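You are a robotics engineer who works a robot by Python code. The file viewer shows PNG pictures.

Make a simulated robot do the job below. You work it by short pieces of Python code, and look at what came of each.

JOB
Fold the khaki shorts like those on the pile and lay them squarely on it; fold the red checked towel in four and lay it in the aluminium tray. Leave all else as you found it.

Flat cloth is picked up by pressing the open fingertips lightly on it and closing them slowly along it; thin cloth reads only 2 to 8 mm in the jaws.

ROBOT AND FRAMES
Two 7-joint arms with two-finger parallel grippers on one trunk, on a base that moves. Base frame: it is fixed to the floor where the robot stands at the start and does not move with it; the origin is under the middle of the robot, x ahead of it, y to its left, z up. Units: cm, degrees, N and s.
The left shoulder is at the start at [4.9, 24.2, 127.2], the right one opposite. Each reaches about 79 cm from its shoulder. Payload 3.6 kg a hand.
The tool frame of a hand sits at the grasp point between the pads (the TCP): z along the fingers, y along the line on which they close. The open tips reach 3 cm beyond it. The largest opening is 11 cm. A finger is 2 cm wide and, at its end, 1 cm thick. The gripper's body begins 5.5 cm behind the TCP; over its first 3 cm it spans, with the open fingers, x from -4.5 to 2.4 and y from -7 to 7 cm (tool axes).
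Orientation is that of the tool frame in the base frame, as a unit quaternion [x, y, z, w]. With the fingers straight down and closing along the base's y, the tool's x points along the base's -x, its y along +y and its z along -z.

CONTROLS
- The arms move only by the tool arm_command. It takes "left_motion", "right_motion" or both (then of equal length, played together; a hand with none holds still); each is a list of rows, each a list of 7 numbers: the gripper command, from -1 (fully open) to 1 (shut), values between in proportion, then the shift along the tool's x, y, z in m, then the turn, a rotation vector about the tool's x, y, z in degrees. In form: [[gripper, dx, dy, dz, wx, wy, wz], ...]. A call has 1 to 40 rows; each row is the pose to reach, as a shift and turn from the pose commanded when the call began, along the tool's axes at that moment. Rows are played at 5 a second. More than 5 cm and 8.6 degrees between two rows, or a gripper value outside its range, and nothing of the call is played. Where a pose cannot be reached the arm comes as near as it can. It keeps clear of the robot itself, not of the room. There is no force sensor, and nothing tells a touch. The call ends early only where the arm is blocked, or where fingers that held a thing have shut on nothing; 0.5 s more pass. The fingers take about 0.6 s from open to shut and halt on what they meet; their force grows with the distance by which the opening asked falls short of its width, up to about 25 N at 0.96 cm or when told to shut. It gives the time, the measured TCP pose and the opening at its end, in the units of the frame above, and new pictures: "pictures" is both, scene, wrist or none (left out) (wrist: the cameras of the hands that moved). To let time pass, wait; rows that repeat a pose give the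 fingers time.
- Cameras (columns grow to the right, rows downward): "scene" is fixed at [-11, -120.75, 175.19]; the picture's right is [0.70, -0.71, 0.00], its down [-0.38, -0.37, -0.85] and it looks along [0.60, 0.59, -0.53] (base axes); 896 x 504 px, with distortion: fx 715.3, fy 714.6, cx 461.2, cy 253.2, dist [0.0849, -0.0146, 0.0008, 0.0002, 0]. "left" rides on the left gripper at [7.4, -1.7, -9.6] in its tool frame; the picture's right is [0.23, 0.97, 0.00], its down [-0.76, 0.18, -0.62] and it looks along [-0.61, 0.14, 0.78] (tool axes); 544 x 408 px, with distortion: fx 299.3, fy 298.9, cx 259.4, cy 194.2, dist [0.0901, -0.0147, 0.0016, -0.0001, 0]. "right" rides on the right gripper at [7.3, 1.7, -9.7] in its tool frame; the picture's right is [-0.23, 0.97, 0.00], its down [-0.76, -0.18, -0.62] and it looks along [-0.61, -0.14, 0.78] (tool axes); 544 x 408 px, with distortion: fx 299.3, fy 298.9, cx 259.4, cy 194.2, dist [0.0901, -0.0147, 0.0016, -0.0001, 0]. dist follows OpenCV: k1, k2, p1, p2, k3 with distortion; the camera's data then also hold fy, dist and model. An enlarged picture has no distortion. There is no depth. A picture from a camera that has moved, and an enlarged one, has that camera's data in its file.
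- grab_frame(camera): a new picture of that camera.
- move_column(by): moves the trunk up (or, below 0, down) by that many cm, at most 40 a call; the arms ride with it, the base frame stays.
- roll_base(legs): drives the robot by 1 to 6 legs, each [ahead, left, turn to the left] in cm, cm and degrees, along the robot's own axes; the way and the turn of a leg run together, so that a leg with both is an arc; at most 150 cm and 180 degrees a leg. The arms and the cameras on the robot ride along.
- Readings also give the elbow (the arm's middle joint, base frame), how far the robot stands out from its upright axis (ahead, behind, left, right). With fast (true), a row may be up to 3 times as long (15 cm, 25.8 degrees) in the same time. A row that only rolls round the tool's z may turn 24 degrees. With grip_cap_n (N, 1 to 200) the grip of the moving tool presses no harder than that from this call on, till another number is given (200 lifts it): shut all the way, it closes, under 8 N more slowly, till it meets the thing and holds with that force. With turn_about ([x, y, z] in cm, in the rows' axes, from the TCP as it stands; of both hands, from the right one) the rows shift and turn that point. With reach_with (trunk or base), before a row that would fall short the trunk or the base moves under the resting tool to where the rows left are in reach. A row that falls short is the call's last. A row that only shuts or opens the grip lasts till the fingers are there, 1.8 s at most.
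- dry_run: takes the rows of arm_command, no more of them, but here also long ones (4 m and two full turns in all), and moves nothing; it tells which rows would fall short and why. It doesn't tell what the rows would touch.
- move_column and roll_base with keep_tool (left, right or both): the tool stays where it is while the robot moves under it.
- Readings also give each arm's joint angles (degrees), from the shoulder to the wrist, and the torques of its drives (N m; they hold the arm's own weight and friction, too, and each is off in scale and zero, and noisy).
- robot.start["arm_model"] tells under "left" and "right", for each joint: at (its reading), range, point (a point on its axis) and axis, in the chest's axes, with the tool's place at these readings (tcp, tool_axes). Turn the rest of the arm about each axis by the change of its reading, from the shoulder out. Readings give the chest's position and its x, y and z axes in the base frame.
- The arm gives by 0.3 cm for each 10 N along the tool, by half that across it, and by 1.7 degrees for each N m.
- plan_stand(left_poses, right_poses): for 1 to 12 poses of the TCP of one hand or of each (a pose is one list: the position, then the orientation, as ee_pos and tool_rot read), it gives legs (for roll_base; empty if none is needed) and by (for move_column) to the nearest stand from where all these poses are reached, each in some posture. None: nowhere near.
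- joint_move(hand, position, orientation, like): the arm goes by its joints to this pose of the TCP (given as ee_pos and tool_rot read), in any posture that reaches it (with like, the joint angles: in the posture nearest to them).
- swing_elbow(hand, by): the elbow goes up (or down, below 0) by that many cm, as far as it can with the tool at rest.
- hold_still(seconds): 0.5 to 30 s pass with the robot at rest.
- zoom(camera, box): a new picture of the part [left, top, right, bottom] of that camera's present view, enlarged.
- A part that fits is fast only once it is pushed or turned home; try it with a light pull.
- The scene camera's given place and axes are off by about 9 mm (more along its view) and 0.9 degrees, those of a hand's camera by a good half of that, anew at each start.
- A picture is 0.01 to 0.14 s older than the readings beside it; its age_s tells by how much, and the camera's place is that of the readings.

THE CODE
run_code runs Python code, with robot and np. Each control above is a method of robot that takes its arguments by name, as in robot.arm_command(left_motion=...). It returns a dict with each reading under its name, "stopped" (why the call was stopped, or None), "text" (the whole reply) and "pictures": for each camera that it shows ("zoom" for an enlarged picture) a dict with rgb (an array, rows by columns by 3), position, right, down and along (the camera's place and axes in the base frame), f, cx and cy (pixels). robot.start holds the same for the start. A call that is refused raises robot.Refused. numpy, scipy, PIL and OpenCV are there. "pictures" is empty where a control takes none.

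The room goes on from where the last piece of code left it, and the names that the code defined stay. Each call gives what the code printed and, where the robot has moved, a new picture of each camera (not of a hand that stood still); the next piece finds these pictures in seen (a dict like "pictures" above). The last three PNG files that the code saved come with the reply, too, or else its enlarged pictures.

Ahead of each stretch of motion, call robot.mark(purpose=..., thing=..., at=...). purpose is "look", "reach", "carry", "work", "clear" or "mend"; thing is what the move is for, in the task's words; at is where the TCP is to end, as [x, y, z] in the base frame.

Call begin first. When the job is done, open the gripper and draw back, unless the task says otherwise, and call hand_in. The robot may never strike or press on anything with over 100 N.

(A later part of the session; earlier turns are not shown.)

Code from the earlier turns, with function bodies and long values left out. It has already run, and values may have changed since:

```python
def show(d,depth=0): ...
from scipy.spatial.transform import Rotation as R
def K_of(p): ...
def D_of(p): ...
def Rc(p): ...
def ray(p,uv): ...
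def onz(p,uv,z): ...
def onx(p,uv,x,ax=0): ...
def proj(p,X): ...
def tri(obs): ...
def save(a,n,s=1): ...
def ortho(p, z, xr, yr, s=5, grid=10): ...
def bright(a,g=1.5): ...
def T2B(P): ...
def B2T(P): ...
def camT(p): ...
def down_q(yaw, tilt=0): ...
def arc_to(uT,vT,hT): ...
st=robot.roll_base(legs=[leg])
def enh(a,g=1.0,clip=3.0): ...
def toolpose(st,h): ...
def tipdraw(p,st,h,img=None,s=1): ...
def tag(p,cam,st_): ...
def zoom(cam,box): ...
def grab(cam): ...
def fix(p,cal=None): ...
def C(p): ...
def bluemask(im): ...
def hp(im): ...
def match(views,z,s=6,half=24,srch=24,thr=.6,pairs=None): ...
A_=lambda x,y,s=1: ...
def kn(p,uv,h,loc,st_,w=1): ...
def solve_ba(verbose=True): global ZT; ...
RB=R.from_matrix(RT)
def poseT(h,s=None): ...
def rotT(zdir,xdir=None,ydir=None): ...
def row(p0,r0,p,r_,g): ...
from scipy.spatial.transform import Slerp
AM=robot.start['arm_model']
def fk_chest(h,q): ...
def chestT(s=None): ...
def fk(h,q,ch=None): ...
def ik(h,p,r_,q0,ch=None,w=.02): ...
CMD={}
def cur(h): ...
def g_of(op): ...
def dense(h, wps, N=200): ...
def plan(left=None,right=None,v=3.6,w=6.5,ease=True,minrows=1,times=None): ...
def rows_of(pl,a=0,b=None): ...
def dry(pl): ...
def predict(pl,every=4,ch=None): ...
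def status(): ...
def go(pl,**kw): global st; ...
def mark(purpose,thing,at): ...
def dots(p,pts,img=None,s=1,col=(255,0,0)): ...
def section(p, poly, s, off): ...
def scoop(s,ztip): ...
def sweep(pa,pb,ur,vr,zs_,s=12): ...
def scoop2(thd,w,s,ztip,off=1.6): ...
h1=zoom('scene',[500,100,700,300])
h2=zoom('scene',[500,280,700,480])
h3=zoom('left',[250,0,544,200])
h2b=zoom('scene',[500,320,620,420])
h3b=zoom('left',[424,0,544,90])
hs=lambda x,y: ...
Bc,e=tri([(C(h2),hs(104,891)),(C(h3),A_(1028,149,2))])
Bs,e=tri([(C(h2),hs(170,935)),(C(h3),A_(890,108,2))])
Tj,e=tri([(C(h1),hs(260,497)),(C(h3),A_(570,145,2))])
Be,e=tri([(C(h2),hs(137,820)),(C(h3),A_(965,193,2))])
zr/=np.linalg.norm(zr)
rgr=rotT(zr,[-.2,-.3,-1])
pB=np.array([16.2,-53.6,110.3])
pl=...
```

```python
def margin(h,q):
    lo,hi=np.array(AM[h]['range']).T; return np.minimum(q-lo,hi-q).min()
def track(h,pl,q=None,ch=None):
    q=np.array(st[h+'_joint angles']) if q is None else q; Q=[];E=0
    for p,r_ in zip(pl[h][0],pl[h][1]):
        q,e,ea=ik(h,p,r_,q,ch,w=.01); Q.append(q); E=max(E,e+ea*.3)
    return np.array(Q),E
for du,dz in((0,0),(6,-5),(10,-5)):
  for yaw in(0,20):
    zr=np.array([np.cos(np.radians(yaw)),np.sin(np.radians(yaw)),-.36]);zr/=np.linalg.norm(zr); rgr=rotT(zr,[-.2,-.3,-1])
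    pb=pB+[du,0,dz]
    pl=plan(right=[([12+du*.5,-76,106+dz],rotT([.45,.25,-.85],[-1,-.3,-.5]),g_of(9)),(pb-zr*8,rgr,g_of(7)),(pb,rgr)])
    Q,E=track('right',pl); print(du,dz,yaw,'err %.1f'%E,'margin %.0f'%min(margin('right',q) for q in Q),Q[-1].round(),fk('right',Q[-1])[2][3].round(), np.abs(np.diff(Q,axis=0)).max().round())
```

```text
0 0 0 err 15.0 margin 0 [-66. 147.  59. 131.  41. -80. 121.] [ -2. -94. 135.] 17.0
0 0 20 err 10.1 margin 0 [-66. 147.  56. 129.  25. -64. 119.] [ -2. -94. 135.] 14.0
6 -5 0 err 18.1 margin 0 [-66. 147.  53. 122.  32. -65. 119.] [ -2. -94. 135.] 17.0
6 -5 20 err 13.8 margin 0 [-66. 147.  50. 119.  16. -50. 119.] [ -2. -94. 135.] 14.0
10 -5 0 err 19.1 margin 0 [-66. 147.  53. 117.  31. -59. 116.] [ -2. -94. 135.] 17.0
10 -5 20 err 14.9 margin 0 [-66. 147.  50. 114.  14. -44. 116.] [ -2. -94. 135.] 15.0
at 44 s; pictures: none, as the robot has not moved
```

```python
rng=np.random.default_rng(0)
def sols(h,p,r_,n=40,ch=None):
    lo,hi=np.array(AM[h]['range']).T; out=[]
    for _ in range(n):
        q,e,ea=ik(h,p,r_,lo+(hi-lo)*rng.uniform(.1,.9,7),ch,w=.003)
        if e<.2 and ea<.5: out.append(q)
    return sorted(out,key=lambda q:-margin(h,q))
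zr=np.array([1,.1,-.33]);zr/=np.linalg.norm(zr); rgr=rotT(zr,[-.2,-.3,-1])
def chain(h,q,poses,ch=None,n=6):
    Q=[q];E=0
    for (pa,ra),(pb,rb) in zip(poses[:-1],poses[1:]):
        sl=Slerp([0,1],R.concatenate([ra,rb]))
        for t in np.linspace(0,1,n+1)[1:]:
            q,e,ea=ik(h,np.array(pa)*(1-t)+np.array(pb)*t,sl(t),q,ch,w=.01);Q.append(q);E=max(E,e+.3*ea)
    return np.array(Q),E
seq=[(pB-zr*8,rgr),(pB,rgr),([15,-68,132],rotT([.6,0,-.8],[0,-1,0])),([-3,-55,125],rotT([0,0,-1],[0,-1,0])),([5,-52,95],rotT([0,0,-1],[0,-1,0])),([22,-50,88],rotT([.3,0,-1],[0,-1,0]))]
for q in sols('right',*seq[0],n=30)[:14]:
    Q,E=chain('right',q,seq); print(q.round(),'elb',fk('right',q)[2][3].round(),'err %.1f'%E,'mg %.0f'%min(margin('right',x) for x in Q),Q[-1].round())
```

```text
[  39.    6.  -66.  130.   14. -125.   80.] elb [-10. -80. 102.] err 0.0 mg 5 [ 63.  -8. -76.  48.  66. -86.  -7.]
[  53.   11.  -77.  130.   32. -137.  103.] elb [ -4. -82. 107.] err 0.0 mg 7 [ 68.  -7. -88.  48.  75. -81.  -5.]
[  69.   13.  -89.  130.   50. -145.  126.] elb [ -0. -83. 114.] err 0.0 mg 8 [  74.   -8. -101.   48.   84.  -74.   -3.]
[  22.   -3.  -55.  130.   -5. -108.   54.] elb [-17. -75.  98.] err 26.1 mg 0 [ 51. -14. -47.  48.  42. -94. -17.]
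[  41.    7.  -68.  130.   17. -127.   84.] elb [ -9. -80. 103.] err 0.0 mg 5 [ 64.  -8. -77.  48.  67. -86.  -7.]
[  35.    4.  -64.  130.   10. -122.   74.] elb [-11. -79. 101.] err 0.0 mg 4 [ 62.  -9. -73.  48.  63. -87.  -8.]
[  20.   -4.  -54.  130.   -6. -106.   51.] elb [-18. -74.  98.] err 26.1 mg 0 [ 51. -14. -47.  48.  42. -94. -17.]
[ 13. -10. -50. 130. -13. -98.  41.] elb [-22. -72.  98.] err 26.1 mg 0 [ 51. -14. -47.  48.  42. -94. -17.]
[  73.   13.  -92.  130.  117.  146. -165.] elb [  1. -83. 116.] err 28.5 mg 0 [  63.    7. -107.   78.  164.   71. -172.]
[ -1. -23. -43. 130. -24. -79.  18.] elb [-29. -65.  99.] err 26.1 mg 0 [ 51. -14. -47.  48.  42. -94. -17.]
[ -1. -23. -43. 130. -24. -79.  18.] elb [-29. -65.  99.] err 26.1 mg 0 [ 51. -14. -47.  48.  42. -94. -17.]
[ 114.   -1. -122.  130.  164.  126. -104.] elb [  2. -76. 136.] err 28.5 mg 0 [  63.    7. -107.   78.  164.   71. -172.]
[ 142.  -23. -136.  130. -164.   94.  -58.] elb [ -8. -65. 146.] err 10.9 mg 0 [  98.  -15. -147.   70. -112.   37. -172.]
[ 142.  -23. -136.  130. -164.   94.  -58.] elb [ -8. -65. 146.] err 10.9 mg 0 [  98.  -15. -147.   70. -112.   37. -172.]
at 44 s; pictures: none, as the robot has not moved
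```

```python
q0=np.array(st['right_joint angles'])
pw=np.array([8,-72,106]); rw=rotT([.85,.1,-.5],[-.3,-.25,-1])
best=[]
for q in sols('right',pw,rw,n=40):
    Q,E=chain('right',q,[(pw,rw)]+seq); path=np.array([fk('right',q0+(q-q0)*t)[0] for t in np.linspace(0,1,11)])
    d=pw-path[0]; d/=np.linalg.norm(d); dev=np.linalg.norm(np.cross(path-path[0],d),axis=1).max()
    if E<1: best.append((dev,q,path)); print(q.round(),'elb',fk('right',q)[2][3].round(),'mg %.0f'%min(margin('right',x) for x in Q),'dev %.0f'%dev,Q[12].round(),Q[-1].round())
best.sort(key=lambda b:b[0]); print(best[0][2].round())
```

```text
Traceback (most recent call last):
  File "code35", line 9, in <module>
    best.sort(key=lambda b:b[0]); print(best[0][2].round())
                                        ~~~~^^^
IndexError: list index out of range
at 44 s; pictures: none, as the robot has not moved
```

```python
qg,_,_=ik('right',*seq[0],np.array([53,11,-77,130,32,-137,103.]))
for pw,rw in[([8,-72,106],rotT([.85,.1,-.5],[-.3,-.25,-1])),([12,-68,104],rgr),([10,-64,108],rgr),([5,-62,112],rgr),(seq[0][0]+[-2,-3,0],rgr)]:
    pw=np.array(pw,float)
    Q,E=chain('right',qg,[seq[0],(pw,rw)]); q=Q[-1]
    path=np.array([fk('right',q0+(q-q0)*t)[0] for t in np.linspace(0,1,9)])
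    d=pw-path[0]; d/=np.linalg.norm(d); dev=np.linalg.norm(np.cross(path-path[0],d),axis=1).max()
    print(pw,q.round(),'E %.1f'%E,'dev %.0f'%dev, path.round().tolist())
```

```text
[  8. -72. 106.] [  52.   53.  -77.  144.   31. -102.   99.] E 0.7 dev 21 [[-1.0, -101.0, 128.0], [-2.0, -106.0, 121.0], [-3.0, -107.0, 115.0], [-2.0, -107.0, 108.0], [0.0, -103.0, 104.0], [4.0, -98.0, 100.0], [7.0, -90.0, 100.0], [9.0, -81.0, 102.0], [9.0, -72.0, 106.0]]
[ 12. -68. 104.] [  59.   44.  -92.  133.   12. -101.  106.] E 0.0 dev 25 [[-1.0, -101.0, 128.0], [-2.0, -107.0, 121.0], [-3.0, -110.0, 113.0], [-1.0, -109.0, 106.0], [2.0, -106.0, 100.0], [6.0, -99.0, 97.0], [10.0, -90.0, 97.0], [13.0, -79.0, 99.0], [12.0, -68.0, 104.0]]
[ 10. -64. 108.] [  56.   35.  -85.  137.   22. -117.  105.] E 0.0 dev 25 [[-1.0, -101.0, 128.0], [-2.0, -106.0, 121.0], [-3.0, -108.0, 113.0], [-1.0, -107.0, 105.0], [2.0, -102.0, 100.0], [6.0, -95.0, 98.0], [10.0, -86.0, 98.0], [12.0, -75.0, 102.0], [10.0, -64.0, 108.0]]
[  5. -62. 112.] [  48.   24.  -78.  144.   30. -139.  105.] E 0.9 dev 26 [[-1.0, -101.0, 128.0], [-3.0, -106.0, 120.0], [-4.0, -107.0, 111.0], [-2.0, -104.0, 104.0], [1.0, -99.0, 99.0], [4.0, -91.0, 97.0], [7.0, -81.0, 99.0], [8.0, -70.0, 104.0], [5.0, -62.0, 112.0]]
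[  6.64 -57.36 112.8 ] [  50.   15.  -76.  137.   32. -140.  103.] E 0.0 dev 27 [[-1.0, -101.0, 128.0], [-3.0, -106.0, 120.0], [-3.0, -107.0, 111.0], [-1.0, -104.0, 103.0], [2.0, -98.0, 98.0], [6.0, -89.0, 96.0], [9.0, -78.0, 98.0], [10.0, -67.0, 104.0], [7.0, -57.0, 113.0]]
at 44 s; pictures: none, as the robot has not moved
```

```python
def jmove(h,p,r_,like=None):
    global st
    kw={} if like is None else {'like':[float(x) for x in like]}
    st=robot.joint_move(hand=h,position=[float(x) for x in T2B(p)],orientation=[float(x) for x in (RB*r_).as_quat()],**kw); CMD.pop(h,None); print(st['stopped'])
mark('reach','khaki shorts, second waist corner',pB)
jmove('right',[8.5,-62,109],rgr,[55,30,-83,138,24,-123,104]); status()
h2b=zoom('scene',[480,300,640,440]); h3b=zoom('left',[400,0,544,110])
save(dots(h2b,[Bc,Bs,Be],enh(h2b,1.2)),'a.png'); save(dots(h3b,[Bc,Bs,Be],enh(h3b),1.5),'b.png')
```

```text
None
left p [ 19.04 -47.94 144.96] z [ 0.66 -0.26 -0.71] x [-0.33 -0.94  0.04] open 0.22 elbow [ -8. -20. 149.] q [ 143.   25.  -99.   85. -101.   84.  -70.] dev [ 0.04  0.06 -0.04]
right p [  8.51 -61.96 108.96] z [ 0.95  0.09 -0.31] x [-0.27 -0.29 -0.92] open 10.99 elbow [ -4. -92. 112.] q [  63.   30.  -92.  138.   31. -128.  116.] dev None
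base [-32.74 -55.  ] hd 0.2 chest [-30.06 -54.89 127.41] bow 4.6 [-38.7, 37.6] [55.0, 29.0, 42.0, 43.0] t 47.3
at 48 s; pictures: scene, right, a.png, b.png
```

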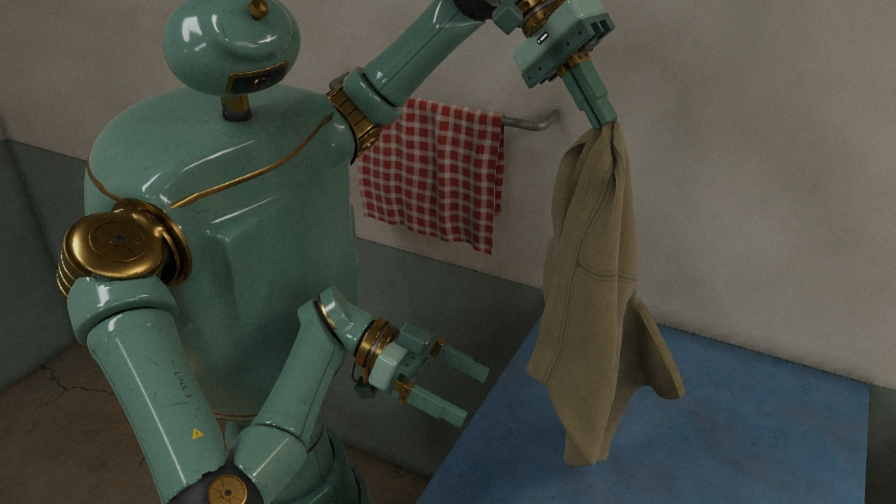

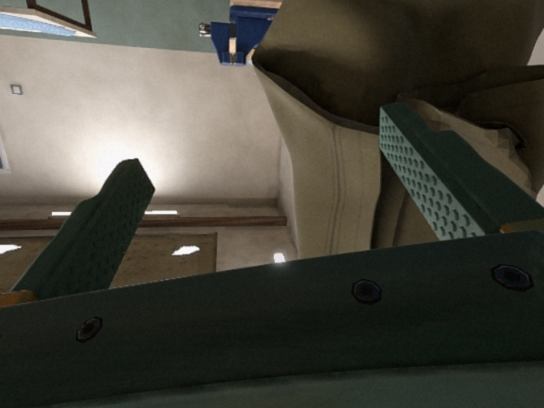

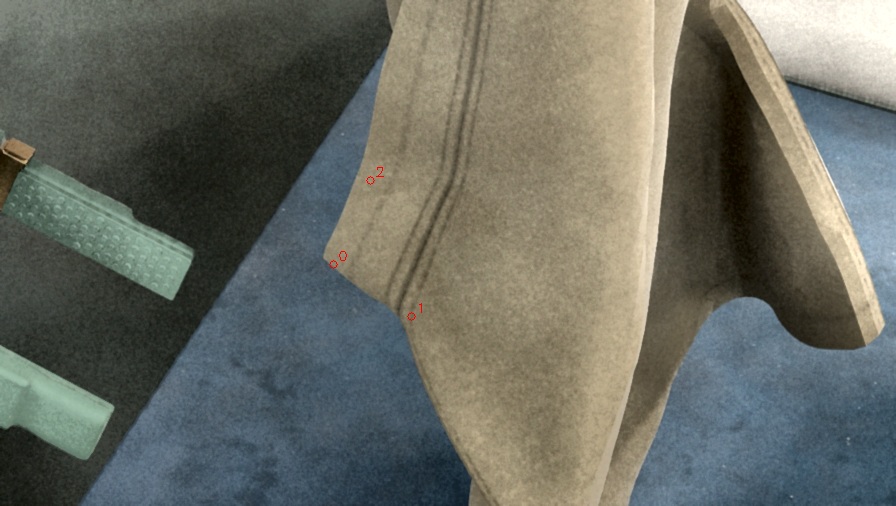

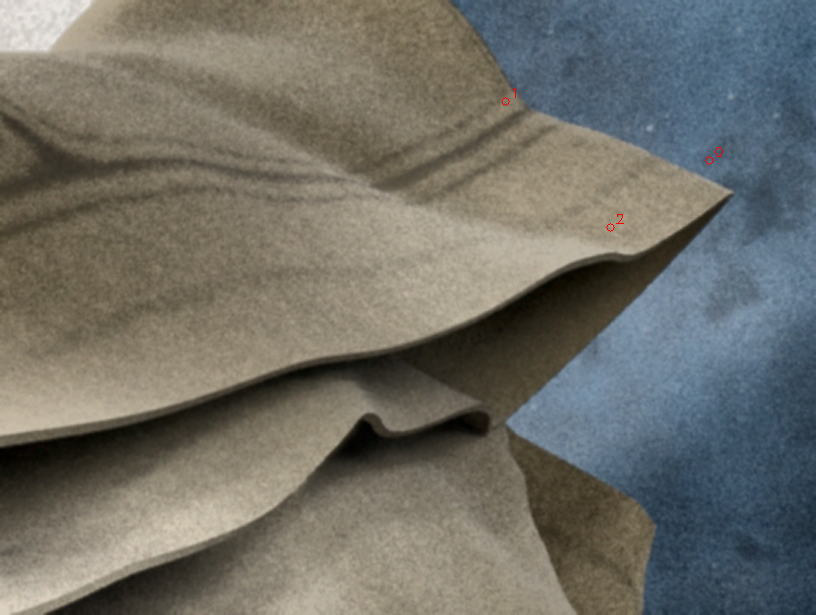

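```python
h4=zoom('right',[220,0,420,170]); h2b=zoom('scene',[480,300,640,440]); h3b=zoom('left',[400,0,544,110])
Bc,e=tri([(C(h2b),(324,257)),(C(h3b),A_(732,193,1.5)),(C(grab('right')),(253,61))]);print(Bc,e)
Bs,e=tri([(C(h2b),(400,313)),(C(h3b),A_(527,108,1.5))]);print(Bs,e)
Be,e=tri([(C(h2b),(368,150)),(C(h3b),A_(620,257,1.5))]);print(Be,e)
save(dots(h4,[Bc,Bs,Be],enh(h4,1.2),2),'a.png');save(dots(h2b,[Bc,Bs,Be],enh(h2b,1.2)),'b.png')
```

```text
[ 15.33 -56.97 105.96] [3.1175134005295244, 2.6118036209353956, 5.2115528591510785]
[ 18.71 -55.89 107.79] [0.0560629591018476, 0.05606295910185902]
[ 15.98 -53.07 112.42] [0.017296532711326473, 0.01729653271133497]
at 49 s; pictures: a.png, b.png
```

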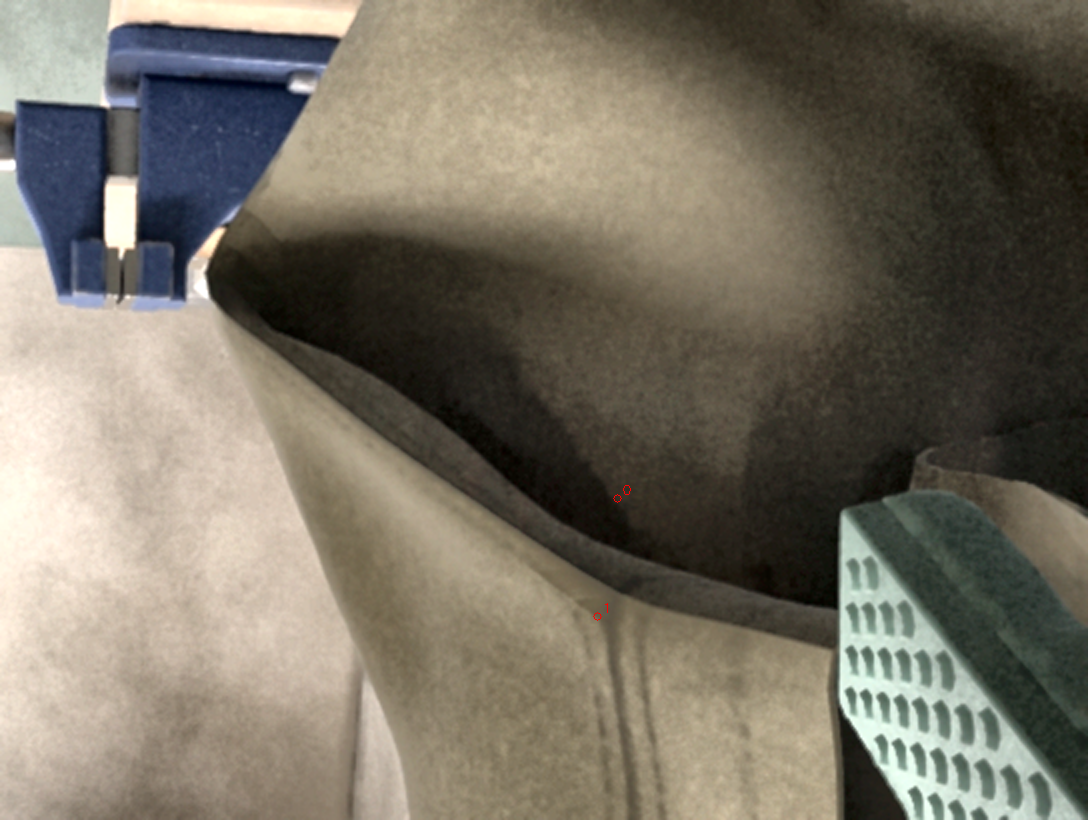

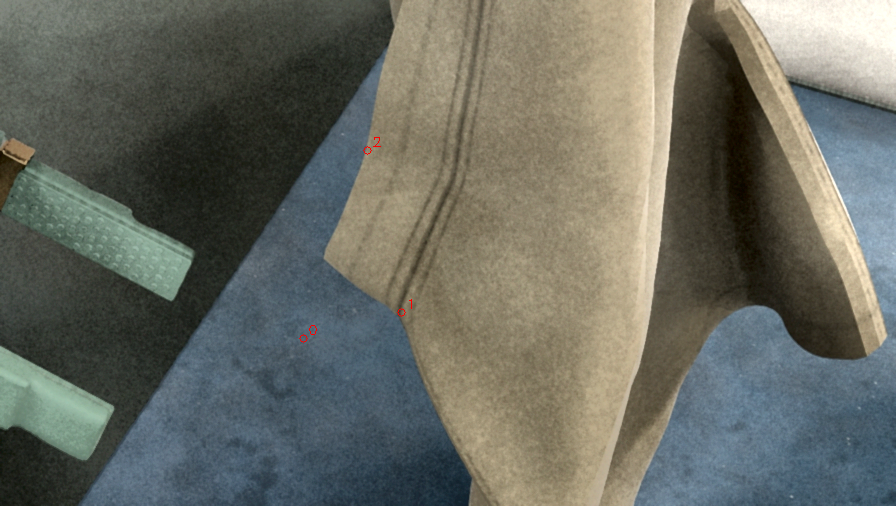

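```python
Bc,e=tri([(C(h2b),(324,257)),(C(h3b),A_(732,193,1.5))]);print(Bc,e)
X,e=tri([(C(h4),A_(918,465,2)),(C(h3b),A_(505,427,1.5))]);print(X,e)
h5=zoom('right',[340,40,544,240]); h3c=zoom('left',[400,0,544,110])
cand=[onz(C(h3b),[A_(505,427,1.5)],z)[0] for z in (106,108,110,112,114,116)]; print(np.array(cand))
save(dots(h5,[Bc]+cand,enh(h5,1.3),2),'a.png'); save(dots(h3c,[Bc,Bs,Be],enh(h3c),1.5),'b.png')
```

```text
[ 15.02 -54.3  107.73] [0.05880662580107509, 0.058806625801077095]
[ 18.33 -50.64 105.53] [0.8884777571608258, 0.8884777571608481]
[[ 17.83 -49.89 106.  ]
 [ 17.55 -49.99 108.  ]
 [ 17.27 -50.08 110.  ]
 [ 16.99 -50.18 112.  ]
 [ 16.71 -50.27 114.  ]
 [ 16.43 -50.37 116.  ]]
at 49 s; pictures: a.png, b.png
```

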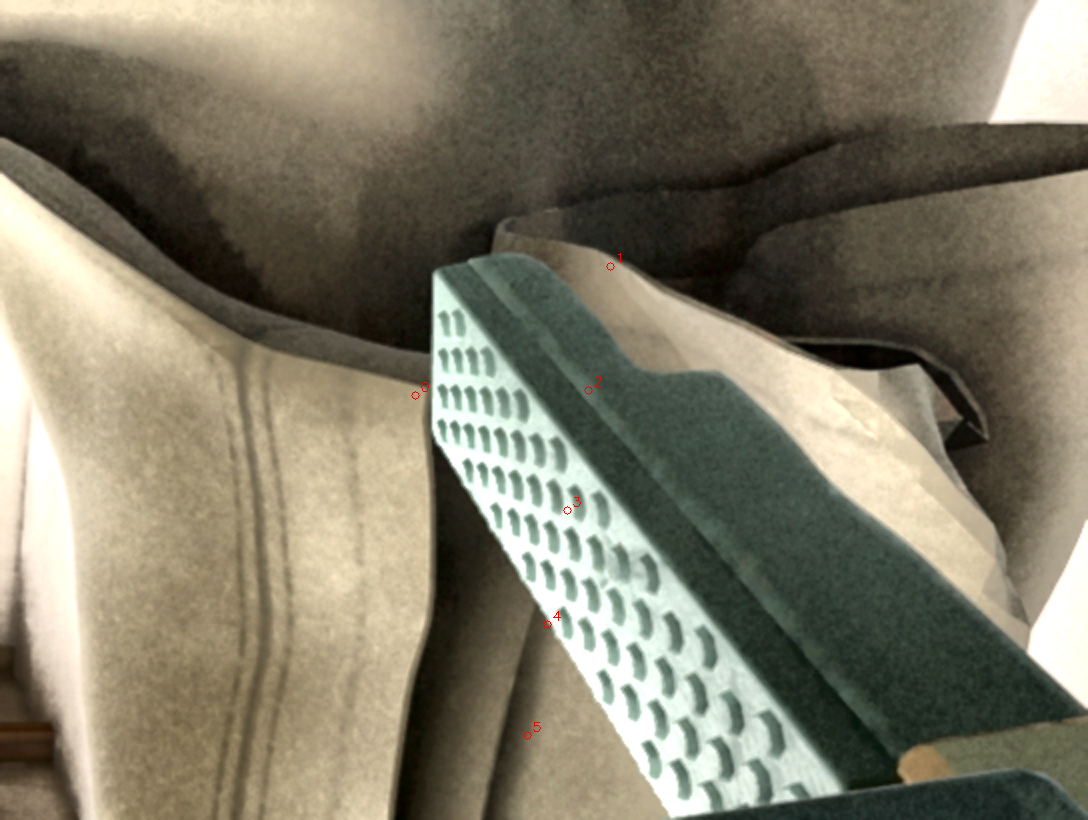

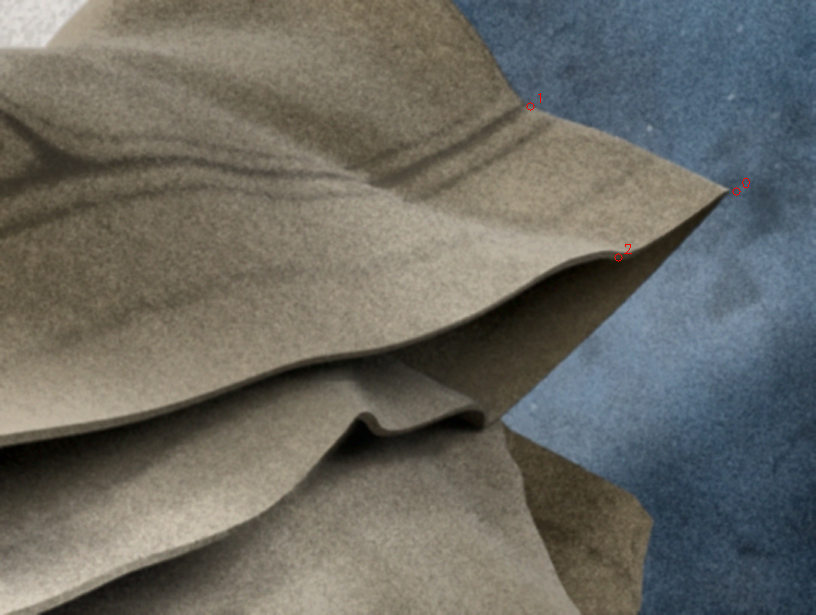

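```python
zr=np.array([1,-.1,-.15]);zr/=np.linalg.norm(zr); rgr=rotT(zr,[-.15,-.62,-.77]); xr=rgr.as_matrix()[:,0]
pB=Bc-1.8*xr+.2*zr; print(pB)
pl=plan(right=[(pB-zr*6.5+[0,-1,0],rgr,g_of(6)),(pB,rgr,g_of(5.5))],v=2.5)
predict(pl)
if dry(pl): go(pl)
status()
h2b=zoom('scene',[480,300,640,440]); h5=zoom('right',[150,40,400,240]); h3b=zoom('left',[400,0,544,110])
save(enh(h2b,1.2),'a.png');save(enh(h5,1.2),'b.png',1.5);save(enh(h3b,1.2),'c.png',1.5)
```

```text
[ 15.54 -53.21 109.08]
right 0 [  62.   27.  -91.  136.   32. -132.  115.] elbow [ -4. -90. 111.] err 0.0 0.0
right 4 [  58.    7.  -90.  119.   33. -153.  106.] elbow [ -3. -80. 108.] err 0.0 0.0
right 8 [  69.    7.  -96.  107.   33. -136.  105.] elbow [  0. -80. 113.] err 0.0 0.0
9 rows: right hand would fall short: row 3, 4, 5 (row 3: the arm would meet the robot's body; short by 1.7 cm and 4.0 degrees; another posture of the arm reaches the last pose; with reach_with the robot looks for a place from which the rows are in reach)
left p [ 19.04 -47.94 144.96] z [ 0.66 -0.26 -0.71] x [-0.33 -0.94  0.04] open 0.22 elbow [ -8. -20. 149.] q [ 143.   25.  -99.   85. -101.   84.  -70.] dev [ 0.04  0.06 -0.04]
right p [  8.51 -61.96 108.96] z [ 0.95  0.09 -0.31] x [-0.27 -0.29 -0.92] open 10.99 elbow [ -4. -92. 112.] q [  63.   30.  -92.  138.   31. -128.  116.] dev None
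base [-32.74 -55.  ] hd 0.2 chest [-30.06 -54.89 127.41] bow 4.6 [-38.7, 37.6] [55.0, 29.0, 42.0, 43.0] t 47.3
at 49 s; pictures: scene, a.png, b.png, c.png
```

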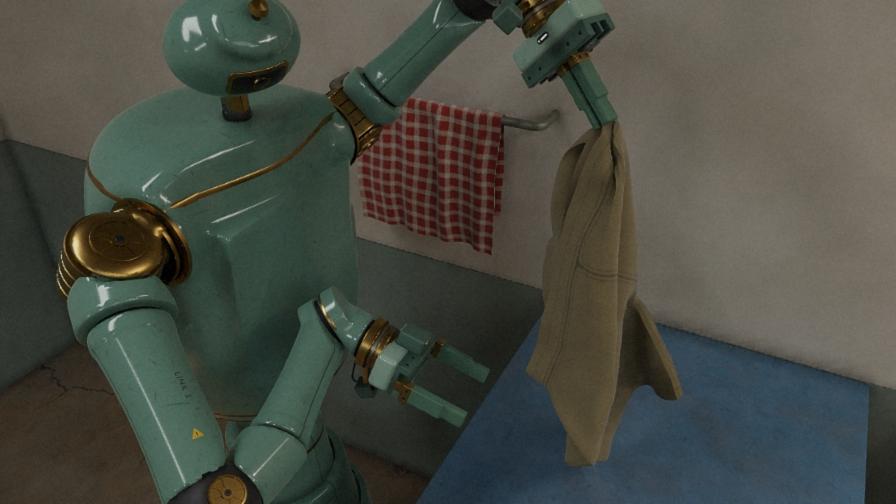

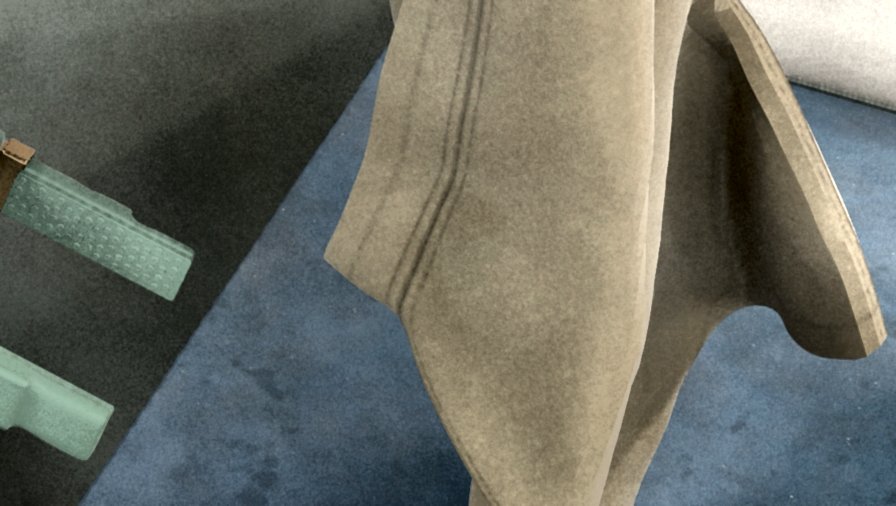

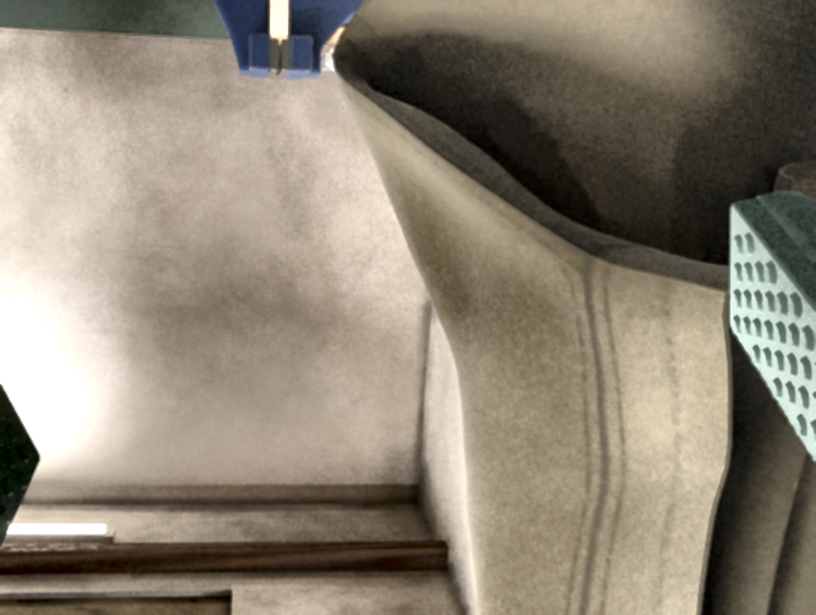

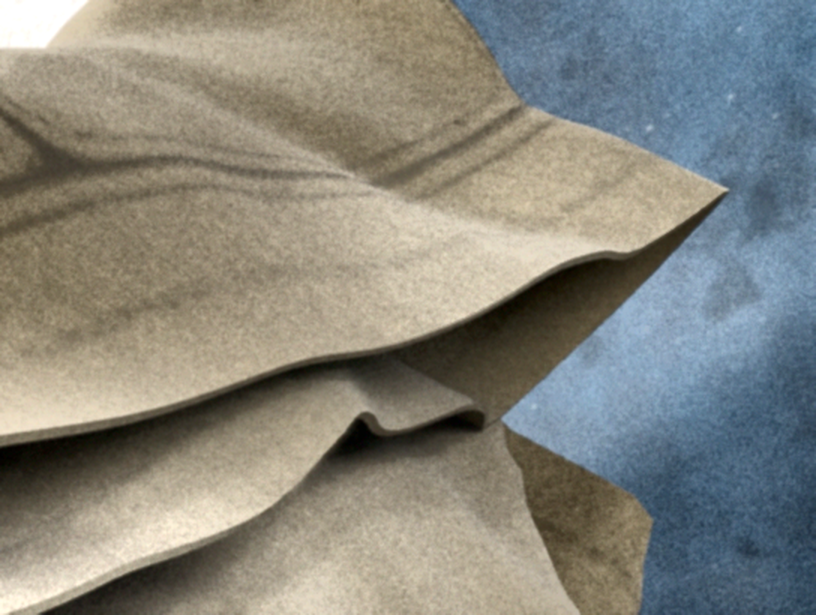

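```python
zr=np.array([1,0,-.2]);zr/=np.linalg.norm(zr); rgr=rotT(zr,[-.15,-.62,-.77]); xr=rgr.as_matrix()[:,0]
pB=Bc-1.8*xr+.3*zr; print(pB)
pl=plan(right=[([10.3,-54.6,109.8],rotT([1,.13,-.25],[-.2,-.55,-.8]),g_of(6.5)),(pB,rgr,g_of(5.5))],v=2.2)
if dry(pl): go(pl)
status()
h2b=zoom('scene',[480,300,640,440]); h5=zoom('right',[150,40,400,240]); h3b=zoom('left',[400,0,544,110])
save(enh(h2b,1.2),'a.png');save(enh(h5,1.2),'b.png',1.5);save(enh(h3b,1.2),'c.png',1.5)
```

```text
[ 15.6  -53.18 109.05]
8 rows: every row is in reach
left p [ 19.05 -47.91 144.96] z [ 0.66 -0.26 -0.71] x [-0.33 -0.94  0.04] open 0.22 elbow [ -8. -20. 149.] q [ 143.   25.  -99.   85. -101.   84.  -70.] dev [ 0.05  0.09 -0.04]
right p [ 15.67 -53.18 109.04] z [ 0.98  0.   -0.2 ] x [-0.16 -0.62 -0.77] open 5.62 elbow [  1. -82. 115.] q [  73.   10.  -97.  111.   34. -128.  102.] dev [ 0.07  0.   -0.01]
base [-32.74 -55.  ] hd 0.2 chest [-30.05 -54.87 127.41] bow 4.7 [-38.7, 37.6] [55.0, 29.0, 42.0, 33.0] t 50.8
at 52 s; pictures: scene, right, a.png, b.png, c.png
```

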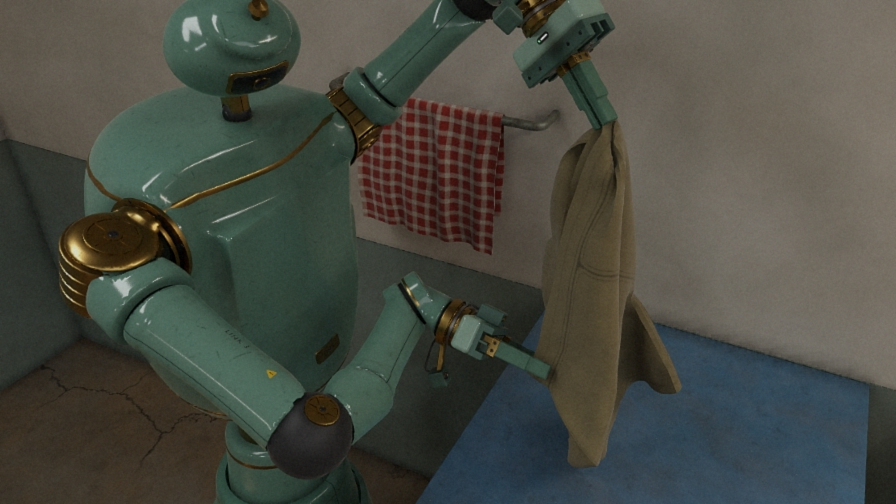

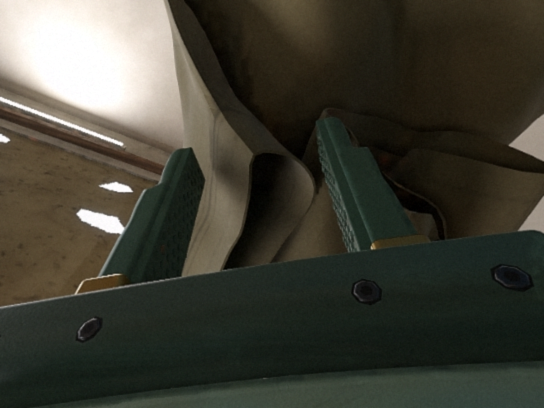

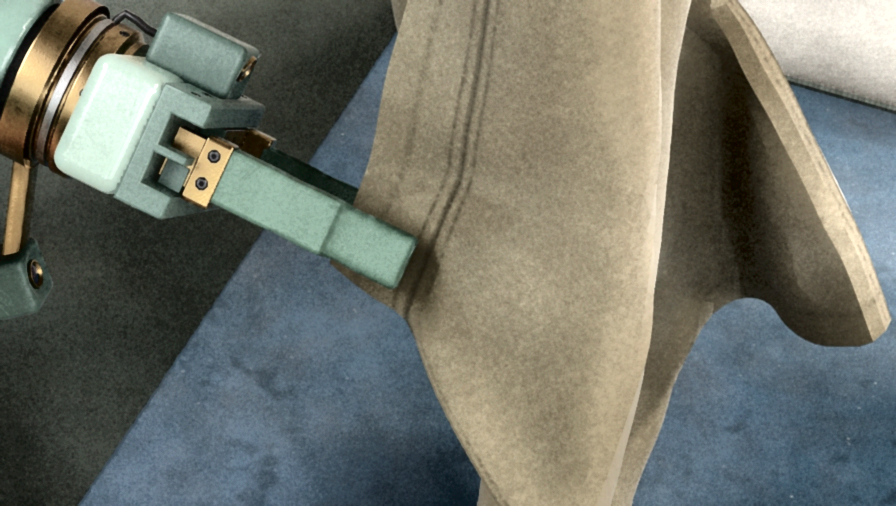

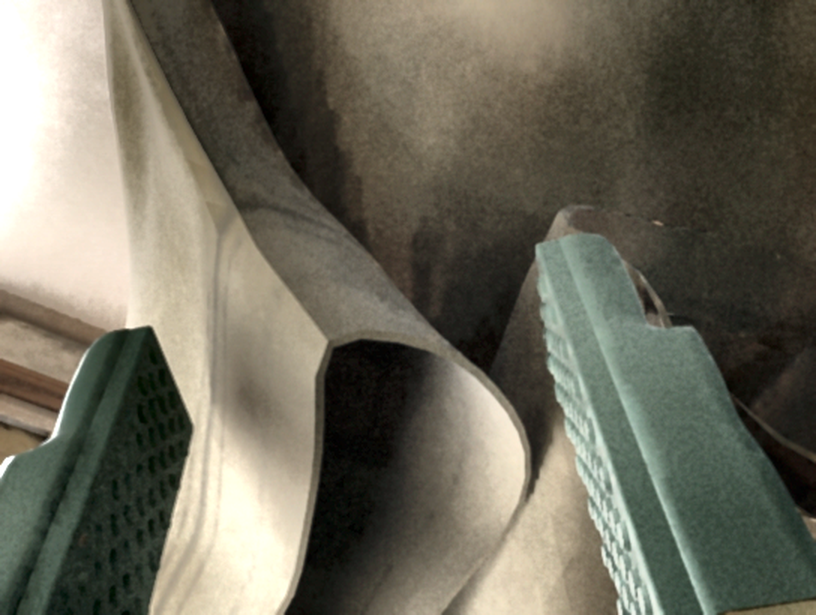

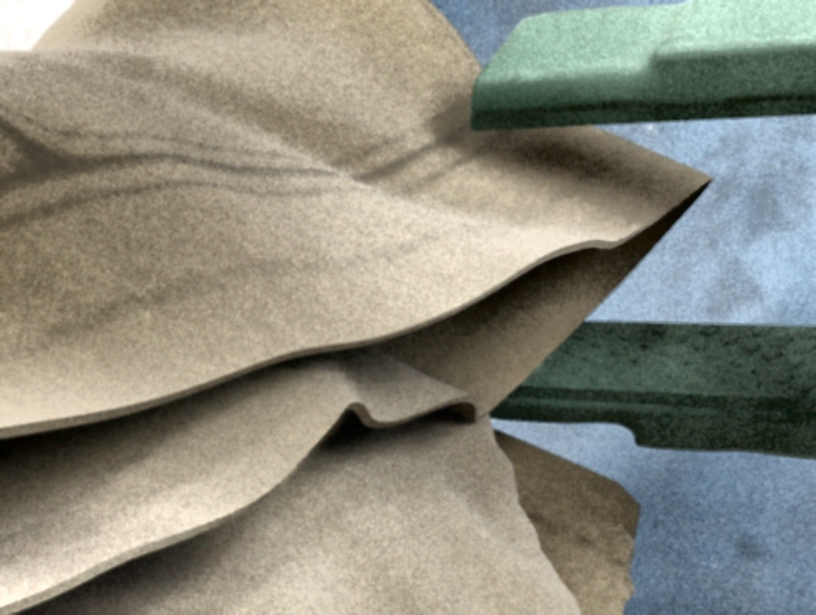

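```python
p_,r_=cur('right')
go(plan(right=[(p_+.4*zr,r_,1)],times=[5],ease=False)); status()
h5=zoom('right',[150,40,400,240]); save(enh(h5,1.2),'b.png',1.5)
def RZ(yaw,pitch,roll=0):
    # tool z at yaw/pitch(down); roll 0: x to the right (-v)
    z=np.array([np.cos(np.radians(yaw))*np.cos(np.radians(pitch)),np.sin(np.radians(yaw))*np.cos(np.radians(pitch)),-np.sin(np.radians(pitch))])
    return rotT(z,[np.sin(np.radians(yaw)),-np.cos(np.radians(yaw)),0])*R.from_euler('z',roll,degrees=True)
pl=plan(left=[([23,-33,143],RZ(0,50)),([28,-20,135],RZ(15,52))],right=[([22,-56,119],RZ(3,30,25)),([29,-52,133],RZ(8,52))],v=2.8)
d=np.linalg.norm((pl['left'][0]+pl['left'][1].apply([0,0,2.5]))-(pl['right'][0]+pl['right'][1].apply([0,0,1])),axis=1); print(d)
dry(pl);predict(pl)
```

```text
left p [ 19.06 -47.93 144.94] z [ 0.66 -0.26 -0.71] x [-0.33 -0.94  0.04] open 0.22 elbow [ -8. -20. 149.] q [ 143.   25.  -99.   85. -101.   84.  -70.] dev [ 0.06  0.07 -0.06]
right p [ 16.05 -53.19 108.93] z [ 0.98 -0.   -0.2 ] x [-0.16 -0.63 -0.76] open 0.38 elbow [  1. -82. 116.] q [  73.   10.  -98.  110.   33. -127.  102.] dev [ 0.06 -0.   -0.04]
base [-32.74 -55.  ] hd 0.2 chest [-30.05 -54.87 127.41] bow 4.7 [-38.7, 37.6] [55.0, 29.0, 42.0, 33.0] t 63.9
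[34.64 34.07 33.42 32.91 32.54 32.32 32.24 32.11 31.91 31.73 31.66 31.82 32.12 32.32]
14 rows: every row is in reach
left 0 [ 143.   26. -100.   85. -101.   85.  -70.] elbow [ -8. -20. 149.] err 0.0 0.0
left 4 [ 145.   32. -107.   83. -104.   90.  -72.] elbow [-10. -16. 148.] err 0.0 0.0
left 8 [ 144.   37. -114.   80. -108.   91.  -73.] elbow [-10. -14. 147.] err 0.0 0.0
left 12 [ 139.   42. -118.   77. -112.   87.  -70.] elbow [ -9. -12. 144.] err 0.0 0.0
left 13 [ 138.   42. -118.   76. -112.   87.  -70.] elbow [ -9. -12. 143.] err 0.0 0.0
right 0 [  75.   11.  -97.  111.   35. -125.  100.] elbow [  1. -82. 116.] err 0.0 0.0
right 4 [  90.   18.  -93.  113.   54. -111.   73.] elbow [  2. -86. 125.] err 0.0 0.0
right 8 [ 101.   16.  -84.   98.   77. -100.   34.] elbow [  2. -85. 131.] err 0.0 0.0
right 12 [ 110.    1.  -75.   61.   98. -104.   -6.] elbow [  2. -77. 136.] err 0.0 0.0
right 13 [ 111.   -2.  -74.   55.   99. -105.  -10.] elbow [  2. -75. 137.] err 0.0 0.0
at 64 s; pictures: scene, right, b.png
```

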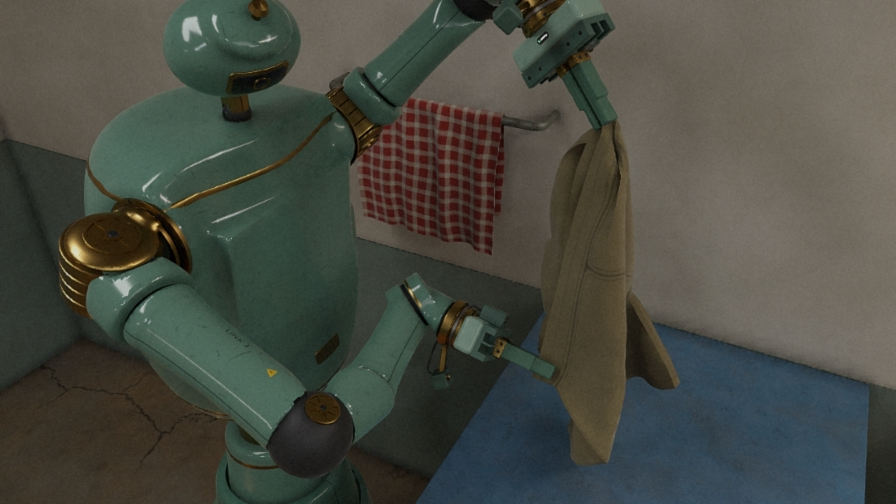

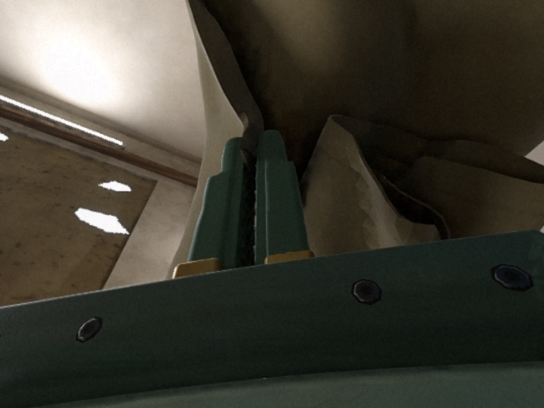

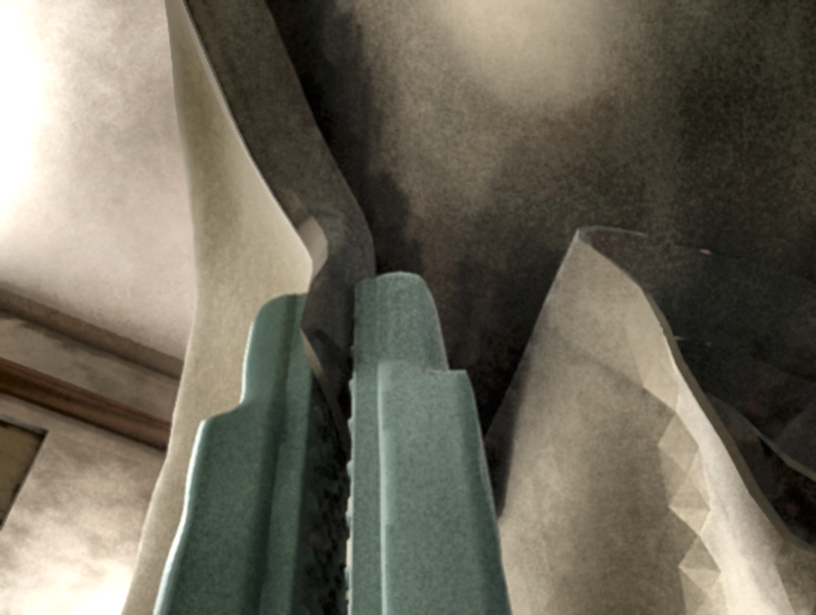

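```python
pl=plan(left=[([23,-36,143],RZ(2,50)),([28,-23.5,135],RZ(24,52))],right=[([22,-57.5,119],RZ(3,30,25)),([29,-55,133.5],RZ(10,52))],v=2.6)
d=np.linalg.norm((pl['left'][0]+pl['left'][1].apply([0,0,2.5]))-(pl['right'][0]+pl['right'][1].apply([0,0,1])),axis=1); print(d)
mark('work','khaki shorts, spread by the waistband',[29,-55,133.5])
if dry(pl): go(pl)
status()
```

```text
[34.54 33.77 32.91 32.25 31.76 31.38 31.03 30.75 30.62 30.66 30.89 31.32 31.78 32.02]
14 rows: every row is in reach
left p [ 27.96 -23.5  135.01] z [ 0.56  0.25 -0.79] x [ 0.41 -0.91  0.  ] open 0.22 elbow [ -8. -15. 145.] q [ 138.   36. -120.   76. -116.   91.  -58.] dev [-0.04 -0.    0.01]
right p [ 29.08 -54.95 133.43] z [ 0.6   0.1  -0.79] x [ 0.17 -0.98  0.  ] open 0.38 elbow [  1. -78. 138.] q [ 113.    4.  -77.   60.  104. -103.  -13.] dev [ 0.08  0.05 -0.07]
base [-32.74 -55.  ] hd 0.2 chest [-30.03 -54.89 127.41] bow 4.7 [-38.7, 37.6] [65.0, 29.0, 48.0, 31.0] t 67.9
at 68 s; pictures: scene, right, left
```

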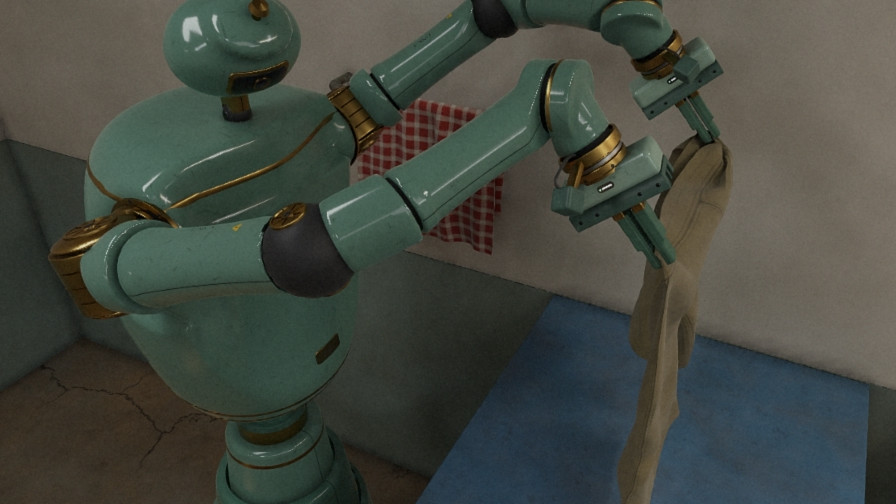

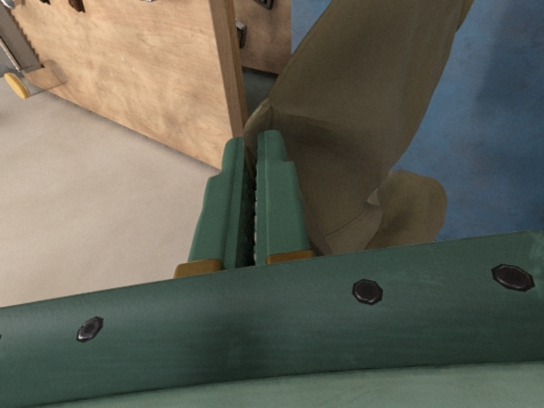

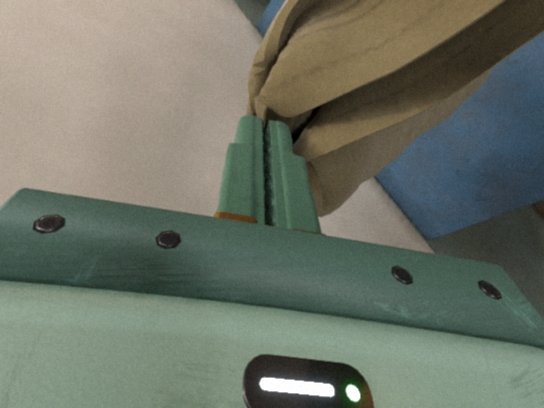

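```python
h1=zoom('scene',[600,100,790,290]); h2=zoom('scene',[560,280,780,504]); h3=zoom('left',[220,0,544,240])
save(np.vstack([enh(h1,1.2)[:,180:720],enh(h2,1.2)[:,180:720]]),'a.png',1.2); save(enh(h3,1.1),'b.png',2)
def PB(p,r_): return [float(x) for x in T2B(p)]+[float(x) for x in (RB*r_).as_quat()]
def chest_at(u,v,hd=0,dz=0):
    c,M=chestT(); b=B2T(st['robot x, y, heading'][:2]+[0]); h0=st['robot x, y, heading'][2]+73
    Rz=R.from_euler('z',hd-h0,degrees=True).as_matrix(); return Rz@(c-b)+[u,v,dz],Rz@M
ch=chest_at(-47,-63)
qL=np.array(st['left_joint angles']);qR=np.array(st['right_joint angles'])
L0_=fk('left',qL,ch)[:2];R0_=fk('right',qR,ch)[:2]
seqL=[L0_,([10,-25,100],RZ(22,40)),([-3.5,-24,82.5],RZ(22,22)),([-3.5,-28,93],RZ(15,15,45)),([-3.5,-39,98],RZ(0,12,90)),([-3.5,-49,93],RZ(-15,15,135)),([-3.5,-52.5,84],RZ(-25,20,180)),([-10,-48,84],RZ(-20,20,180)),([-3.5,-40,83],RZ(-20,20,180)),([5,-45,125],RZ(-20,60,180))]
seqR=[R0_,([10,-56,100],RZ(15,40)),([-3.5,-56,82.5],RZ(25,22)),([5,-60,125],RZ(20,60))]
for h,q,sq in(('left',qL,seqL),('right',qR,seqR)):
    Q,E=chain(h,q,sq,ch); print(E)
    for q_ in Q[::6]: print(q_.round(),fk(h,q_,ch)[2][3].round(),fk(h,q_,ch)[2][5].round())
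```

```text
20.566438551245486
[ 138.   36. -120.   76. -116.   91.  -58.] [-22. -23. 145.] [  3. -36. 150.]
[ 114.   45. -147.  101. -164.   56.   11.] [-20. -18. 133.] [ -3. -30. 113.]
[  88.   31. -147.   87. -164.   70.   23.] [-15. -24. 121.] [ -6. -35.  96.]
[ 111.   41. -147.  113. -164.   74.  -34.] [-18. -20. 132.] [ -8. -37. 110.]
[ 119.    5. -147.  126. -164.   99.  -61.] [-13. -38. 138.] [-17. -53. 113.]
[ 114.   -9. -147.  118. -164.   88. -104.] [-13. -45. 135.] [-18. -58. 109.]
[  97.    1. -147.   97. -164.   57. -164.] [-11. -40. 126.] [-11. -55. 102.]
[  99.   -3. -147.  112. -164.   80. -159.] [-11. -42. 127.] [-18. -57. 103.]
[  90.   43. -137.   93. -164.   12. -172.] [-18. -19. 123.] [ -6. -32. 101.]
[ 154.   26. -147.  125. -134.   37. -172.] [-25. -26. 151.] [-11. -45. 134.]
0.01781757985367402
[ 113.    4.  -77.   60.  104. -103.  -13.] [-13. -87. 138.] [  3. -65. 148.]
[ 79.   5. -98.  81.  46. -74.  12.] [-12. -87. 118.] [ -4. -60. 112.]
[  53.    6. -115.   79.  -11.  -73.   43.] [-20. -88. 106.] [-19. -63.  90.]
[ 108.   11.  -81.   88.  110. -103.   -0.] [-12. -90. 135.] [ -4. -63. 141.]
at 72 s; pictures: a.png, b.png
```

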